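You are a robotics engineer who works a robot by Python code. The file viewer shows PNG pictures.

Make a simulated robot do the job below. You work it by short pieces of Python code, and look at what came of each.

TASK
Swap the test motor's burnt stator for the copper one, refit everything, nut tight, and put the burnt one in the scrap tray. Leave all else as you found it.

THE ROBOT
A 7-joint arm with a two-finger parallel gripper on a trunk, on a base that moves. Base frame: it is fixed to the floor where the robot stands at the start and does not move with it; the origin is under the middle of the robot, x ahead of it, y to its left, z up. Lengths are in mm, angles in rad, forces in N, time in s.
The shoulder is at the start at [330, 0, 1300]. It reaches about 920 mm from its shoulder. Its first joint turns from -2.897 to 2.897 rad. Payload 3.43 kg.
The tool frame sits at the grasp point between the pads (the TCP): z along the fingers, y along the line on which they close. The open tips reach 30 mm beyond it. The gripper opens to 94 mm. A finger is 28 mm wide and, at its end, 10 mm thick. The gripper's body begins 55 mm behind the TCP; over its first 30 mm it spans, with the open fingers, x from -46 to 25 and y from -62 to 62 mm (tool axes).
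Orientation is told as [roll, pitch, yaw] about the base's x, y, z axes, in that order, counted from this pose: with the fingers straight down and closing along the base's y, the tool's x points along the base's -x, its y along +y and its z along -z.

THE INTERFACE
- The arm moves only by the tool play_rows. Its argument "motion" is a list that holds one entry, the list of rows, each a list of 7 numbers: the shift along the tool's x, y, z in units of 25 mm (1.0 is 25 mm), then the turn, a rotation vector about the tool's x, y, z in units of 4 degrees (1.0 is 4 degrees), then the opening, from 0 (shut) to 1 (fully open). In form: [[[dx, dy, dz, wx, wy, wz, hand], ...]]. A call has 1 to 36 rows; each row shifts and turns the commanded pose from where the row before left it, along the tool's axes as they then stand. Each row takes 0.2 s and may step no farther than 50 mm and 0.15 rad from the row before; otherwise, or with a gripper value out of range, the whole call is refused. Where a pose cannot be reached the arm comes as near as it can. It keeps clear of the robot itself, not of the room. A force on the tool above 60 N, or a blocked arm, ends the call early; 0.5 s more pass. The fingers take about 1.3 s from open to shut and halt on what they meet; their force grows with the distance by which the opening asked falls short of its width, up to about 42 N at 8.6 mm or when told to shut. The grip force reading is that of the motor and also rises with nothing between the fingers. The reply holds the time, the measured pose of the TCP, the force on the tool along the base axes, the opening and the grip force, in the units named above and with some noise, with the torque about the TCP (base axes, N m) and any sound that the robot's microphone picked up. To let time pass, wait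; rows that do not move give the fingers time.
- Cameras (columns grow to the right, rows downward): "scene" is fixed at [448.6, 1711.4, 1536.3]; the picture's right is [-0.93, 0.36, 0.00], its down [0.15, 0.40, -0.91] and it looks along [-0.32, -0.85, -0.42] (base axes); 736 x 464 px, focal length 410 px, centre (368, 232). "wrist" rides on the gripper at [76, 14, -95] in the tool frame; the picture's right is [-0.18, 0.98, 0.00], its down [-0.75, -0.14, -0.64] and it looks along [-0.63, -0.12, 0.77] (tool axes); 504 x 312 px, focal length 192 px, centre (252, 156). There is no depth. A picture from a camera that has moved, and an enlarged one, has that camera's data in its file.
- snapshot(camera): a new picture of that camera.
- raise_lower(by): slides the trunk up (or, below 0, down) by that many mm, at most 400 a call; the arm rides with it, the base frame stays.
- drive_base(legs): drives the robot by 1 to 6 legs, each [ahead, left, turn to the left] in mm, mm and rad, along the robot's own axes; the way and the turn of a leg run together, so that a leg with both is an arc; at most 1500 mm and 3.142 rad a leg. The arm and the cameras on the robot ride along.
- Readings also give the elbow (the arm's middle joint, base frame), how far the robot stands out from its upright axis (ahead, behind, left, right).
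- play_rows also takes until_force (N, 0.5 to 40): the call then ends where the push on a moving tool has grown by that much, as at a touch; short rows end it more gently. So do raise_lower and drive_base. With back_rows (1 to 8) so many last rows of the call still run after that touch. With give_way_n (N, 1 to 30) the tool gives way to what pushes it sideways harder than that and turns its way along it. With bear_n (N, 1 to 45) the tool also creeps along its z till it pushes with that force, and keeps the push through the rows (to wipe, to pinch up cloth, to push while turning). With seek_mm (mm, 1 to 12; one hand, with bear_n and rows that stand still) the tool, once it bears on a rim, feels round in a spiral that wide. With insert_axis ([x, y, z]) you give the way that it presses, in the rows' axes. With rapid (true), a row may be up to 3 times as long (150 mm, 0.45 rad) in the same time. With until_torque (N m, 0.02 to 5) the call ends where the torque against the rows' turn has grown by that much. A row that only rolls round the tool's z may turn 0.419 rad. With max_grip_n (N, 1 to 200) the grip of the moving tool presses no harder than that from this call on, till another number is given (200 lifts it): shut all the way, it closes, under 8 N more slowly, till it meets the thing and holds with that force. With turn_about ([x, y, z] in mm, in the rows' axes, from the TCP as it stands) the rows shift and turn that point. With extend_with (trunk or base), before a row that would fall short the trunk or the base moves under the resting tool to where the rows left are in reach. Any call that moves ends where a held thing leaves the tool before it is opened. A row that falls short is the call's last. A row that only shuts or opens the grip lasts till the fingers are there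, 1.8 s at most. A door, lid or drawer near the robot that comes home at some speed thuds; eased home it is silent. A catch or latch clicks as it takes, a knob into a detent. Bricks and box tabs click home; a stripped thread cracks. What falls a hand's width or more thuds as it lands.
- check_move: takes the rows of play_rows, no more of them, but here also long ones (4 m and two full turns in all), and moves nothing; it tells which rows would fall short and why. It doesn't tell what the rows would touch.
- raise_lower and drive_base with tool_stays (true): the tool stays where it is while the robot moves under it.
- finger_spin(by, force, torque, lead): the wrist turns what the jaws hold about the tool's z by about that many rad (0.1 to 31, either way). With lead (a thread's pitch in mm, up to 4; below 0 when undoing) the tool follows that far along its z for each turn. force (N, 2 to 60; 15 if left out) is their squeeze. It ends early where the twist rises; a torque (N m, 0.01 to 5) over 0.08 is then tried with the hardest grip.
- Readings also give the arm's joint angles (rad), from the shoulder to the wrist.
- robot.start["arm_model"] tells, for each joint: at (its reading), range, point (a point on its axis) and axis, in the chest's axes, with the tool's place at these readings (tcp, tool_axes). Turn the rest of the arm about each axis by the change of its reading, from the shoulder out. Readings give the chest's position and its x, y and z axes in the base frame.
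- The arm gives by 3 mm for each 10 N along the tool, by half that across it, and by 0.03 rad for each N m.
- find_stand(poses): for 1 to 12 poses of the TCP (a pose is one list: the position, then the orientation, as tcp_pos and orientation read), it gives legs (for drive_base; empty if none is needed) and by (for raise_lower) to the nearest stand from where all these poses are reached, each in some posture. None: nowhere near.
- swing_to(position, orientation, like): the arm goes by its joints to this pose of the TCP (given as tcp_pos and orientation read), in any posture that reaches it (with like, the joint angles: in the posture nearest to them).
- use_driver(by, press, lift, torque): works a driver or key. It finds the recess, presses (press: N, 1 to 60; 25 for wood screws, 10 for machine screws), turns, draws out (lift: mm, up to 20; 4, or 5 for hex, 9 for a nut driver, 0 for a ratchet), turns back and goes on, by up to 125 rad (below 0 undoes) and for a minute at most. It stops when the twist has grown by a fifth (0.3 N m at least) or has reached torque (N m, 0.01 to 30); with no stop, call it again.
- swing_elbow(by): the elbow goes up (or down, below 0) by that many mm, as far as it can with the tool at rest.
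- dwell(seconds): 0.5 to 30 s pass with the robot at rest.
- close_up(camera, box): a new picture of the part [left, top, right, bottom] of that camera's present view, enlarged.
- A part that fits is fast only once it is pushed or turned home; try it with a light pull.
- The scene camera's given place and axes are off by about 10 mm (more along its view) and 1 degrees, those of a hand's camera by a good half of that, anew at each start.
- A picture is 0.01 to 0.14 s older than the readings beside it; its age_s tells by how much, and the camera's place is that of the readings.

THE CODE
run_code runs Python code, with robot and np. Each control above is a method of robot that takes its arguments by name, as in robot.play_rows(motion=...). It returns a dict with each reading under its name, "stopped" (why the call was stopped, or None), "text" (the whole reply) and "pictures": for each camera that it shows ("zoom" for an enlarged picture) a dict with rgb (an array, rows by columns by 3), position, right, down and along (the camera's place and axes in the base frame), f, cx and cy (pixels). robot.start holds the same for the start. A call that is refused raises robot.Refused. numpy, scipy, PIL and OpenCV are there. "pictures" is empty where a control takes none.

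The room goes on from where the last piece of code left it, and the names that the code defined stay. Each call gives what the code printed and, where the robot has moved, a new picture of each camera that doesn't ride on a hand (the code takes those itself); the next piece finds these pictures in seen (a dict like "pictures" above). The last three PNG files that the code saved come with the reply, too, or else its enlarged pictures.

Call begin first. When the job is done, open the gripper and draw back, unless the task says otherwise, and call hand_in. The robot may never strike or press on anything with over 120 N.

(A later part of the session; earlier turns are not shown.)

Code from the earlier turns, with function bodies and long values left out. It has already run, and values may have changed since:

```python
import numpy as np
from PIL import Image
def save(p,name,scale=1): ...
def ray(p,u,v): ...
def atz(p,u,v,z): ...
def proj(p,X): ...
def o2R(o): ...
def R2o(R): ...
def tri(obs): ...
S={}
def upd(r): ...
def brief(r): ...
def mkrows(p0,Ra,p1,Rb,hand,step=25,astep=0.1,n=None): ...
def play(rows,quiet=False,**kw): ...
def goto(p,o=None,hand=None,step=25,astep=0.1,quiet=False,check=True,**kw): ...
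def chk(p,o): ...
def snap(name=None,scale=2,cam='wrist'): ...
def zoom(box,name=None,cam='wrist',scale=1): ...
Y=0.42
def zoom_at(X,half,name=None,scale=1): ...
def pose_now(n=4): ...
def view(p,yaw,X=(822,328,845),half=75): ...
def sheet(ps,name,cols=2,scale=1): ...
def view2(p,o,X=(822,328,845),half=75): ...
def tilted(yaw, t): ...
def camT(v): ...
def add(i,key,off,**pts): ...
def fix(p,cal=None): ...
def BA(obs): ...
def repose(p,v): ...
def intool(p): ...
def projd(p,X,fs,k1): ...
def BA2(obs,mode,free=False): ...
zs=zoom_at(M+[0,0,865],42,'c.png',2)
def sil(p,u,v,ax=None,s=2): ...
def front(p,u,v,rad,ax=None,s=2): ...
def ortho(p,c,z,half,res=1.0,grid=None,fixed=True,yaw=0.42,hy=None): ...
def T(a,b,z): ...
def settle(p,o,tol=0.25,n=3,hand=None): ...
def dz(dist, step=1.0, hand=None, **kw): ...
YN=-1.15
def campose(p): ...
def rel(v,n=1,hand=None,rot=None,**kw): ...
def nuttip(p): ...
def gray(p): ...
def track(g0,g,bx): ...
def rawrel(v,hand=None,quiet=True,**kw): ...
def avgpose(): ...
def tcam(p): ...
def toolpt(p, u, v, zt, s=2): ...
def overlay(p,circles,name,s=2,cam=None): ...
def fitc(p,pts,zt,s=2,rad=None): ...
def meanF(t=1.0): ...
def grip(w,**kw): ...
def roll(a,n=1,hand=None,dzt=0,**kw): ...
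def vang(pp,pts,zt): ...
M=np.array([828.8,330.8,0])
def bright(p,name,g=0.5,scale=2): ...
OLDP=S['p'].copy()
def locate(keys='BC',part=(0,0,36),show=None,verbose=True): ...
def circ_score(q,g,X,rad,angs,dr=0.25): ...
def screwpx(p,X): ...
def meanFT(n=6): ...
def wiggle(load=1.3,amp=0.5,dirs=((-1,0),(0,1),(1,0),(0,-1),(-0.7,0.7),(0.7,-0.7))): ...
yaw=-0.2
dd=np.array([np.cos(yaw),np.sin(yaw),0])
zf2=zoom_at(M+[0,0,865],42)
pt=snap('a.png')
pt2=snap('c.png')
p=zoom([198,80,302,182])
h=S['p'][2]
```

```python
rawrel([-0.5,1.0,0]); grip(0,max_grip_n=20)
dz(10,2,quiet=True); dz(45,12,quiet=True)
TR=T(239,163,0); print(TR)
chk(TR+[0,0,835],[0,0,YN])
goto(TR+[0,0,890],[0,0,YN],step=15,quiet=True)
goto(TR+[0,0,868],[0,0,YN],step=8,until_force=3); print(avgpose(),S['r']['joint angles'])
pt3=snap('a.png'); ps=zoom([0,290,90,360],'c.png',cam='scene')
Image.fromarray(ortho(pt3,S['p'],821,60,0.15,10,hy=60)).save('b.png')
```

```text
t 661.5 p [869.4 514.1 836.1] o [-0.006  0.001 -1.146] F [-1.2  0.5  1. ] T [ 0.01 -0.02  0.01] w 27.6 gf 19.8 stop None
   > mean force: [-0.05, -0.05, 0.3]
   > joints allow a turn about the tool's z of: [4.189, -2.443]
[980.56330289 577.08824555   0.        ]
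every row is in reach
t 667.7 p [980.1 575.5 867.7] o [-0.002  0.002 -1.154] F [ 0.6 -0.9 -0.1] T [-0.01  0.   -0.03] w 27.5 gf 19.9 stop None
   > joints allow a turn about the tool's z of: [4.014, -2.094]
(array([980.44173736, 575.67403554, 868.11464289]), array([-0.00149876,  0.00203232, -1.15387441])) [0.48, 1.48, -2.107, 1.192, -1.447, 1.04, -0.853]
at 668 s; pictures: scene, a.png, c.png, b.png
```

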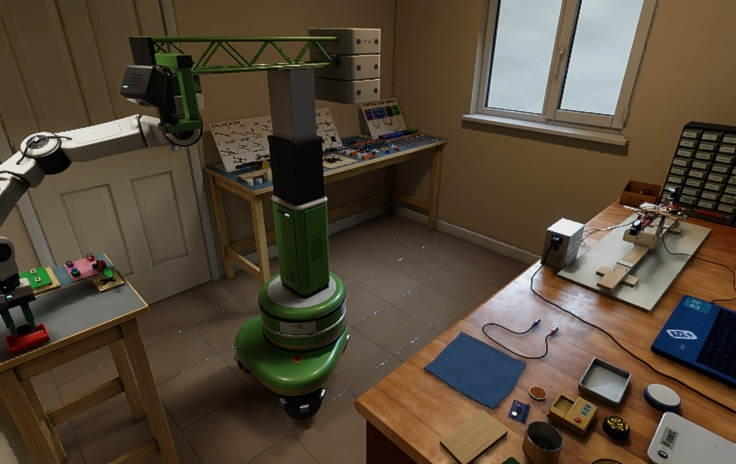

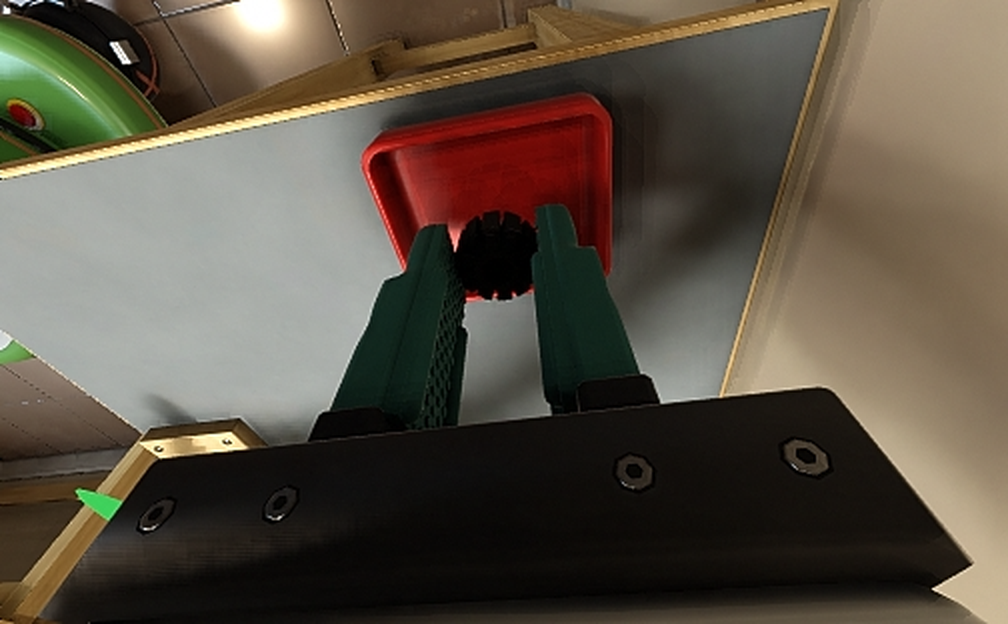

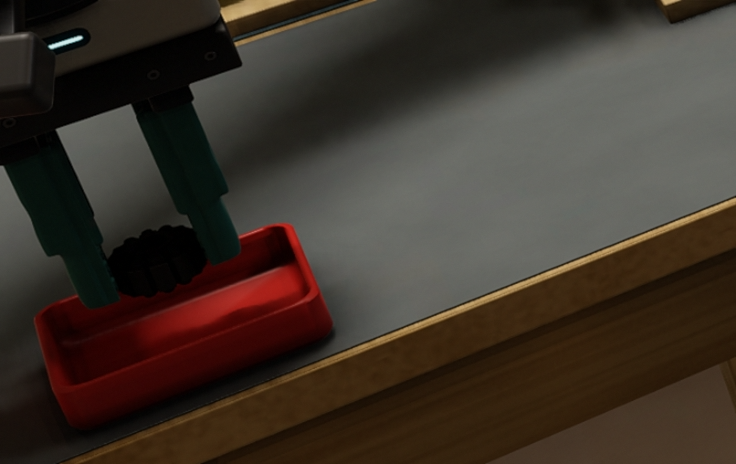

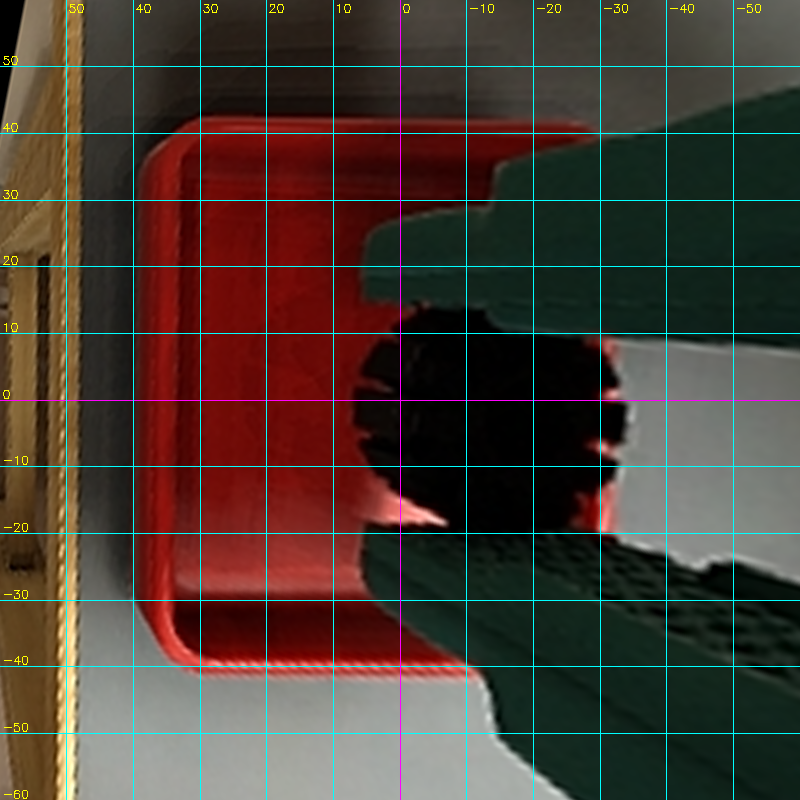

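```python
r=dz(-22,3,until_force=3)
if not r['stopped']: r=dz(-14,0.5,until_force=2.5)
print(avgpose())
if r['stopped'] and S['p'][2]<843:
    grip(35); dz(30,4,quiet=True); dz(50,12,quiet=True)
pt4=snap('a.png'); ps=zoom([0,290,90,360],'c.png',cam='scene')
```

```text
t 670.1 p [981.2 575.7 846.6] o [-0.002  0.002 -1.154] F [0.3 0.3 0. ] T [0.02 0.04 0.02] w 27.5 gf 20.3 stop None
   > joints allow a turn about the tool's z of: [4.014, -2.094]
t 673.6 p [980.3 576.1 840. ] o [-0.002  0.002 -1.154] F [0.6 0.3 0.9] T [-0.03  0.02  0.01] w 27.5 gf 20.1 stop stopped in row 15: the force on the tool changed by as much as was asked; the commanded pose now lies on the row's line, as far along as the tool got
   > joints allow a turn about the tool's z of: [4.014, -2.094]
   > stopped in row 15: the force on the tool changed by as much as was asked; the commanded pose now lies on the row's line, as far along as the tool got
(array([979.72234537, 576.24880629, 839.53327602]), array([-0.00233347,  0.0019835 , -1.15319951]))
t 674.9 p [980.3 576.3 839.5] o [-0.004  0.002 -1.154] F [-0.9  0.1  0.3] T [ 0.   -0.02 -0.03] w 34.5 gf 0.0 stop None
   > mean force: [0.1, -0.12, 0.52]
   > joints allow a turn about the tool's z of: [4.014, -2.094]
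at 678 s; pictures: scene, a.png, c.png
```

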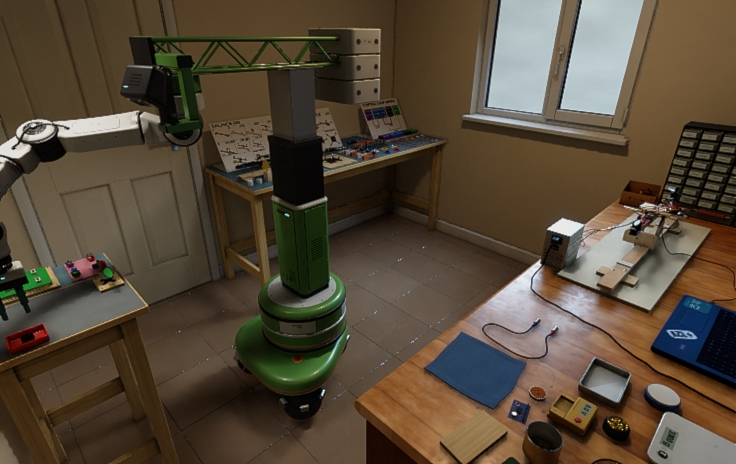

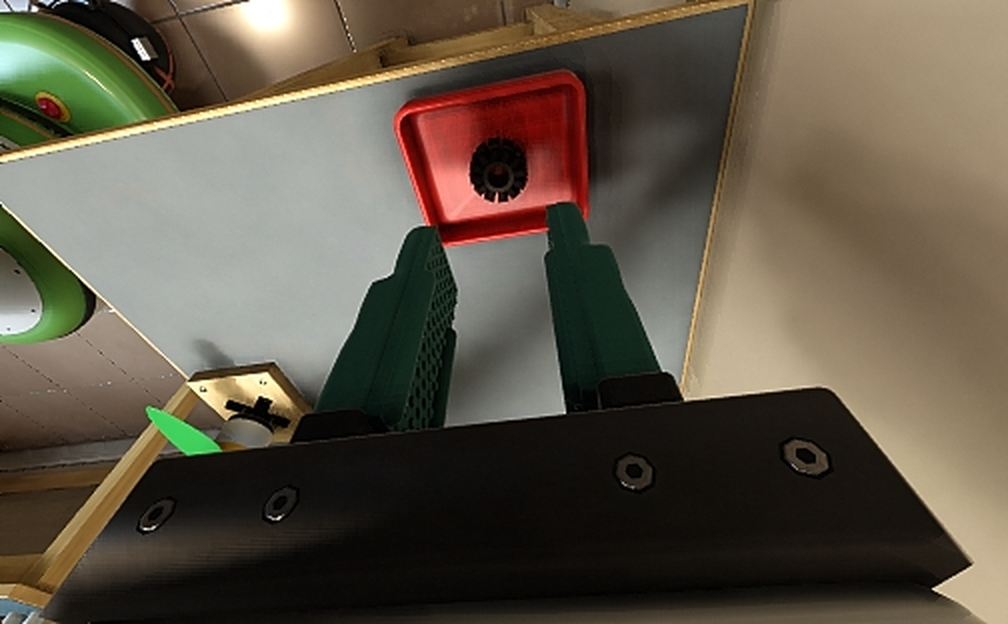

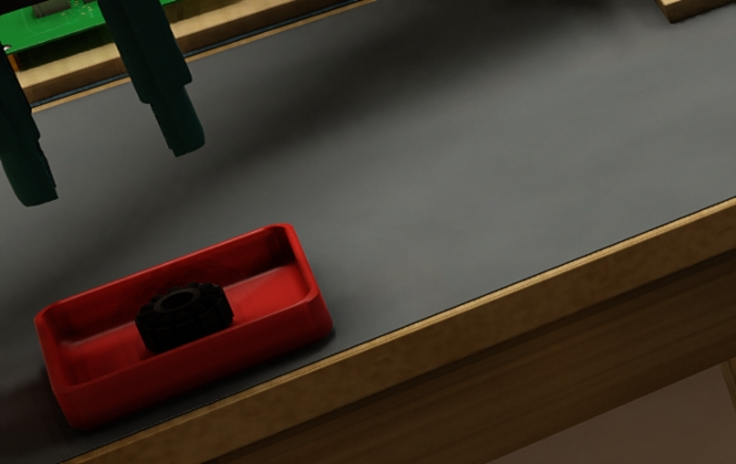

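```python
goto(S['p']+[0,0,90],S['R'],hand=1.0,quiet=True)
chk([840,400,1070],[0,0,Y])
r=goto([840,400,1070],[0,0,Y]); robot.dwell(seconds=2)
snap('a.png'); ps=zoom([0,230,180,370],'b.png',cam='scene'); ps=zoom([85,250,135,295],'c.png',cam='scene')
```

```text
every row is in reach
t 683.4 p [ 841.9  399.7 1067. ] o [ 0.001 -0.002  0.423] F [-0.6  0.1  0.2] T [0.01 0.   0.  ] w 93.6 gf 0.2 stop None
   > joints allow a turn about the tool's z of: [3.665, -0.698]
at 685 s; pictures: scene, a.png, b.png, c.png
```

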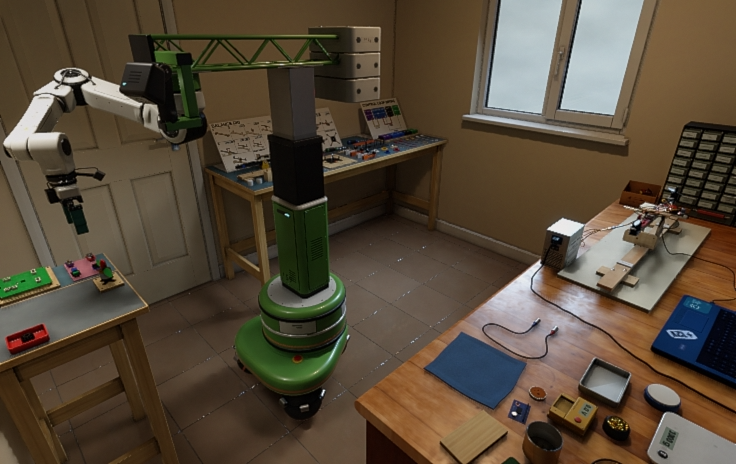

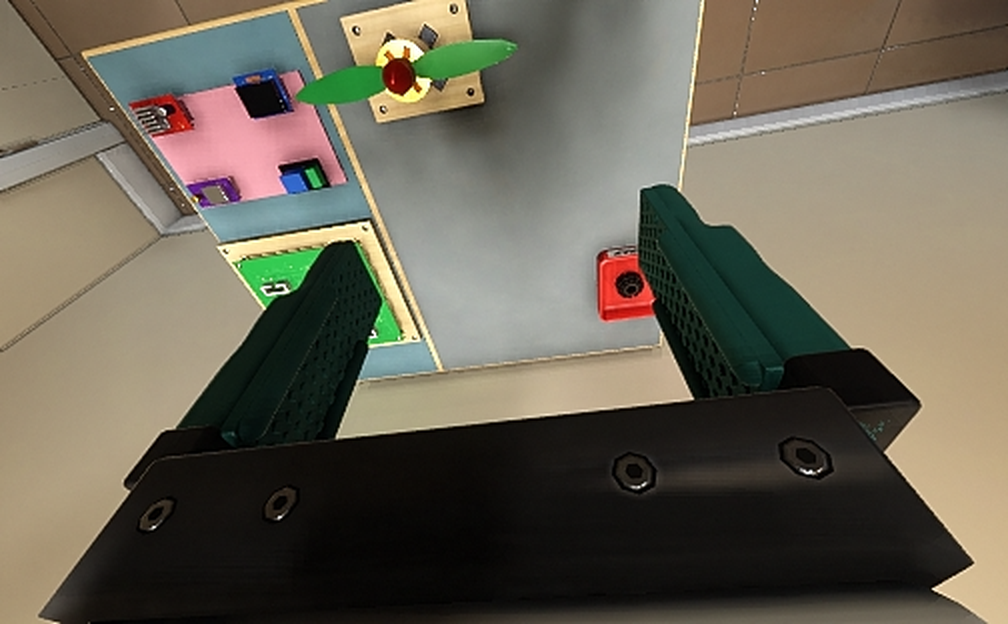

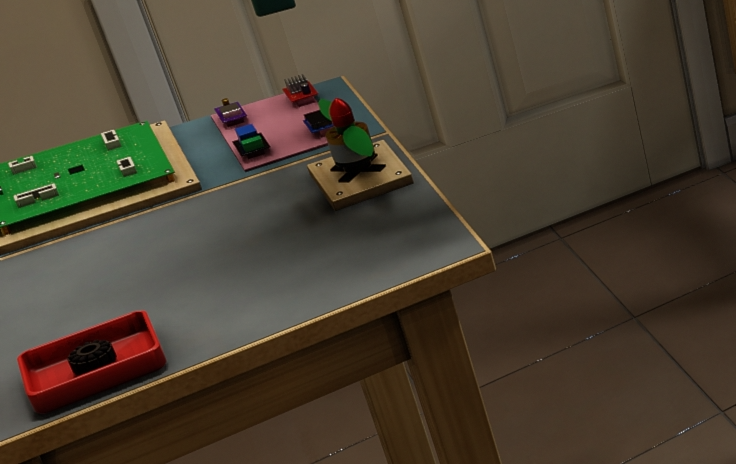

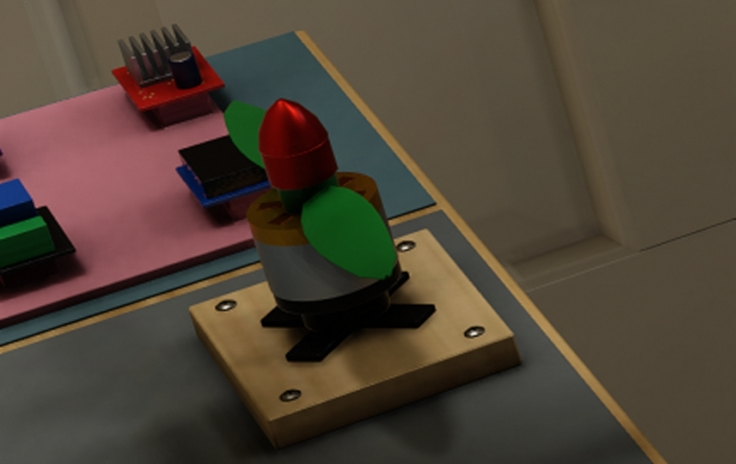

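Request:
hand_in()

```text
Handed in.
```

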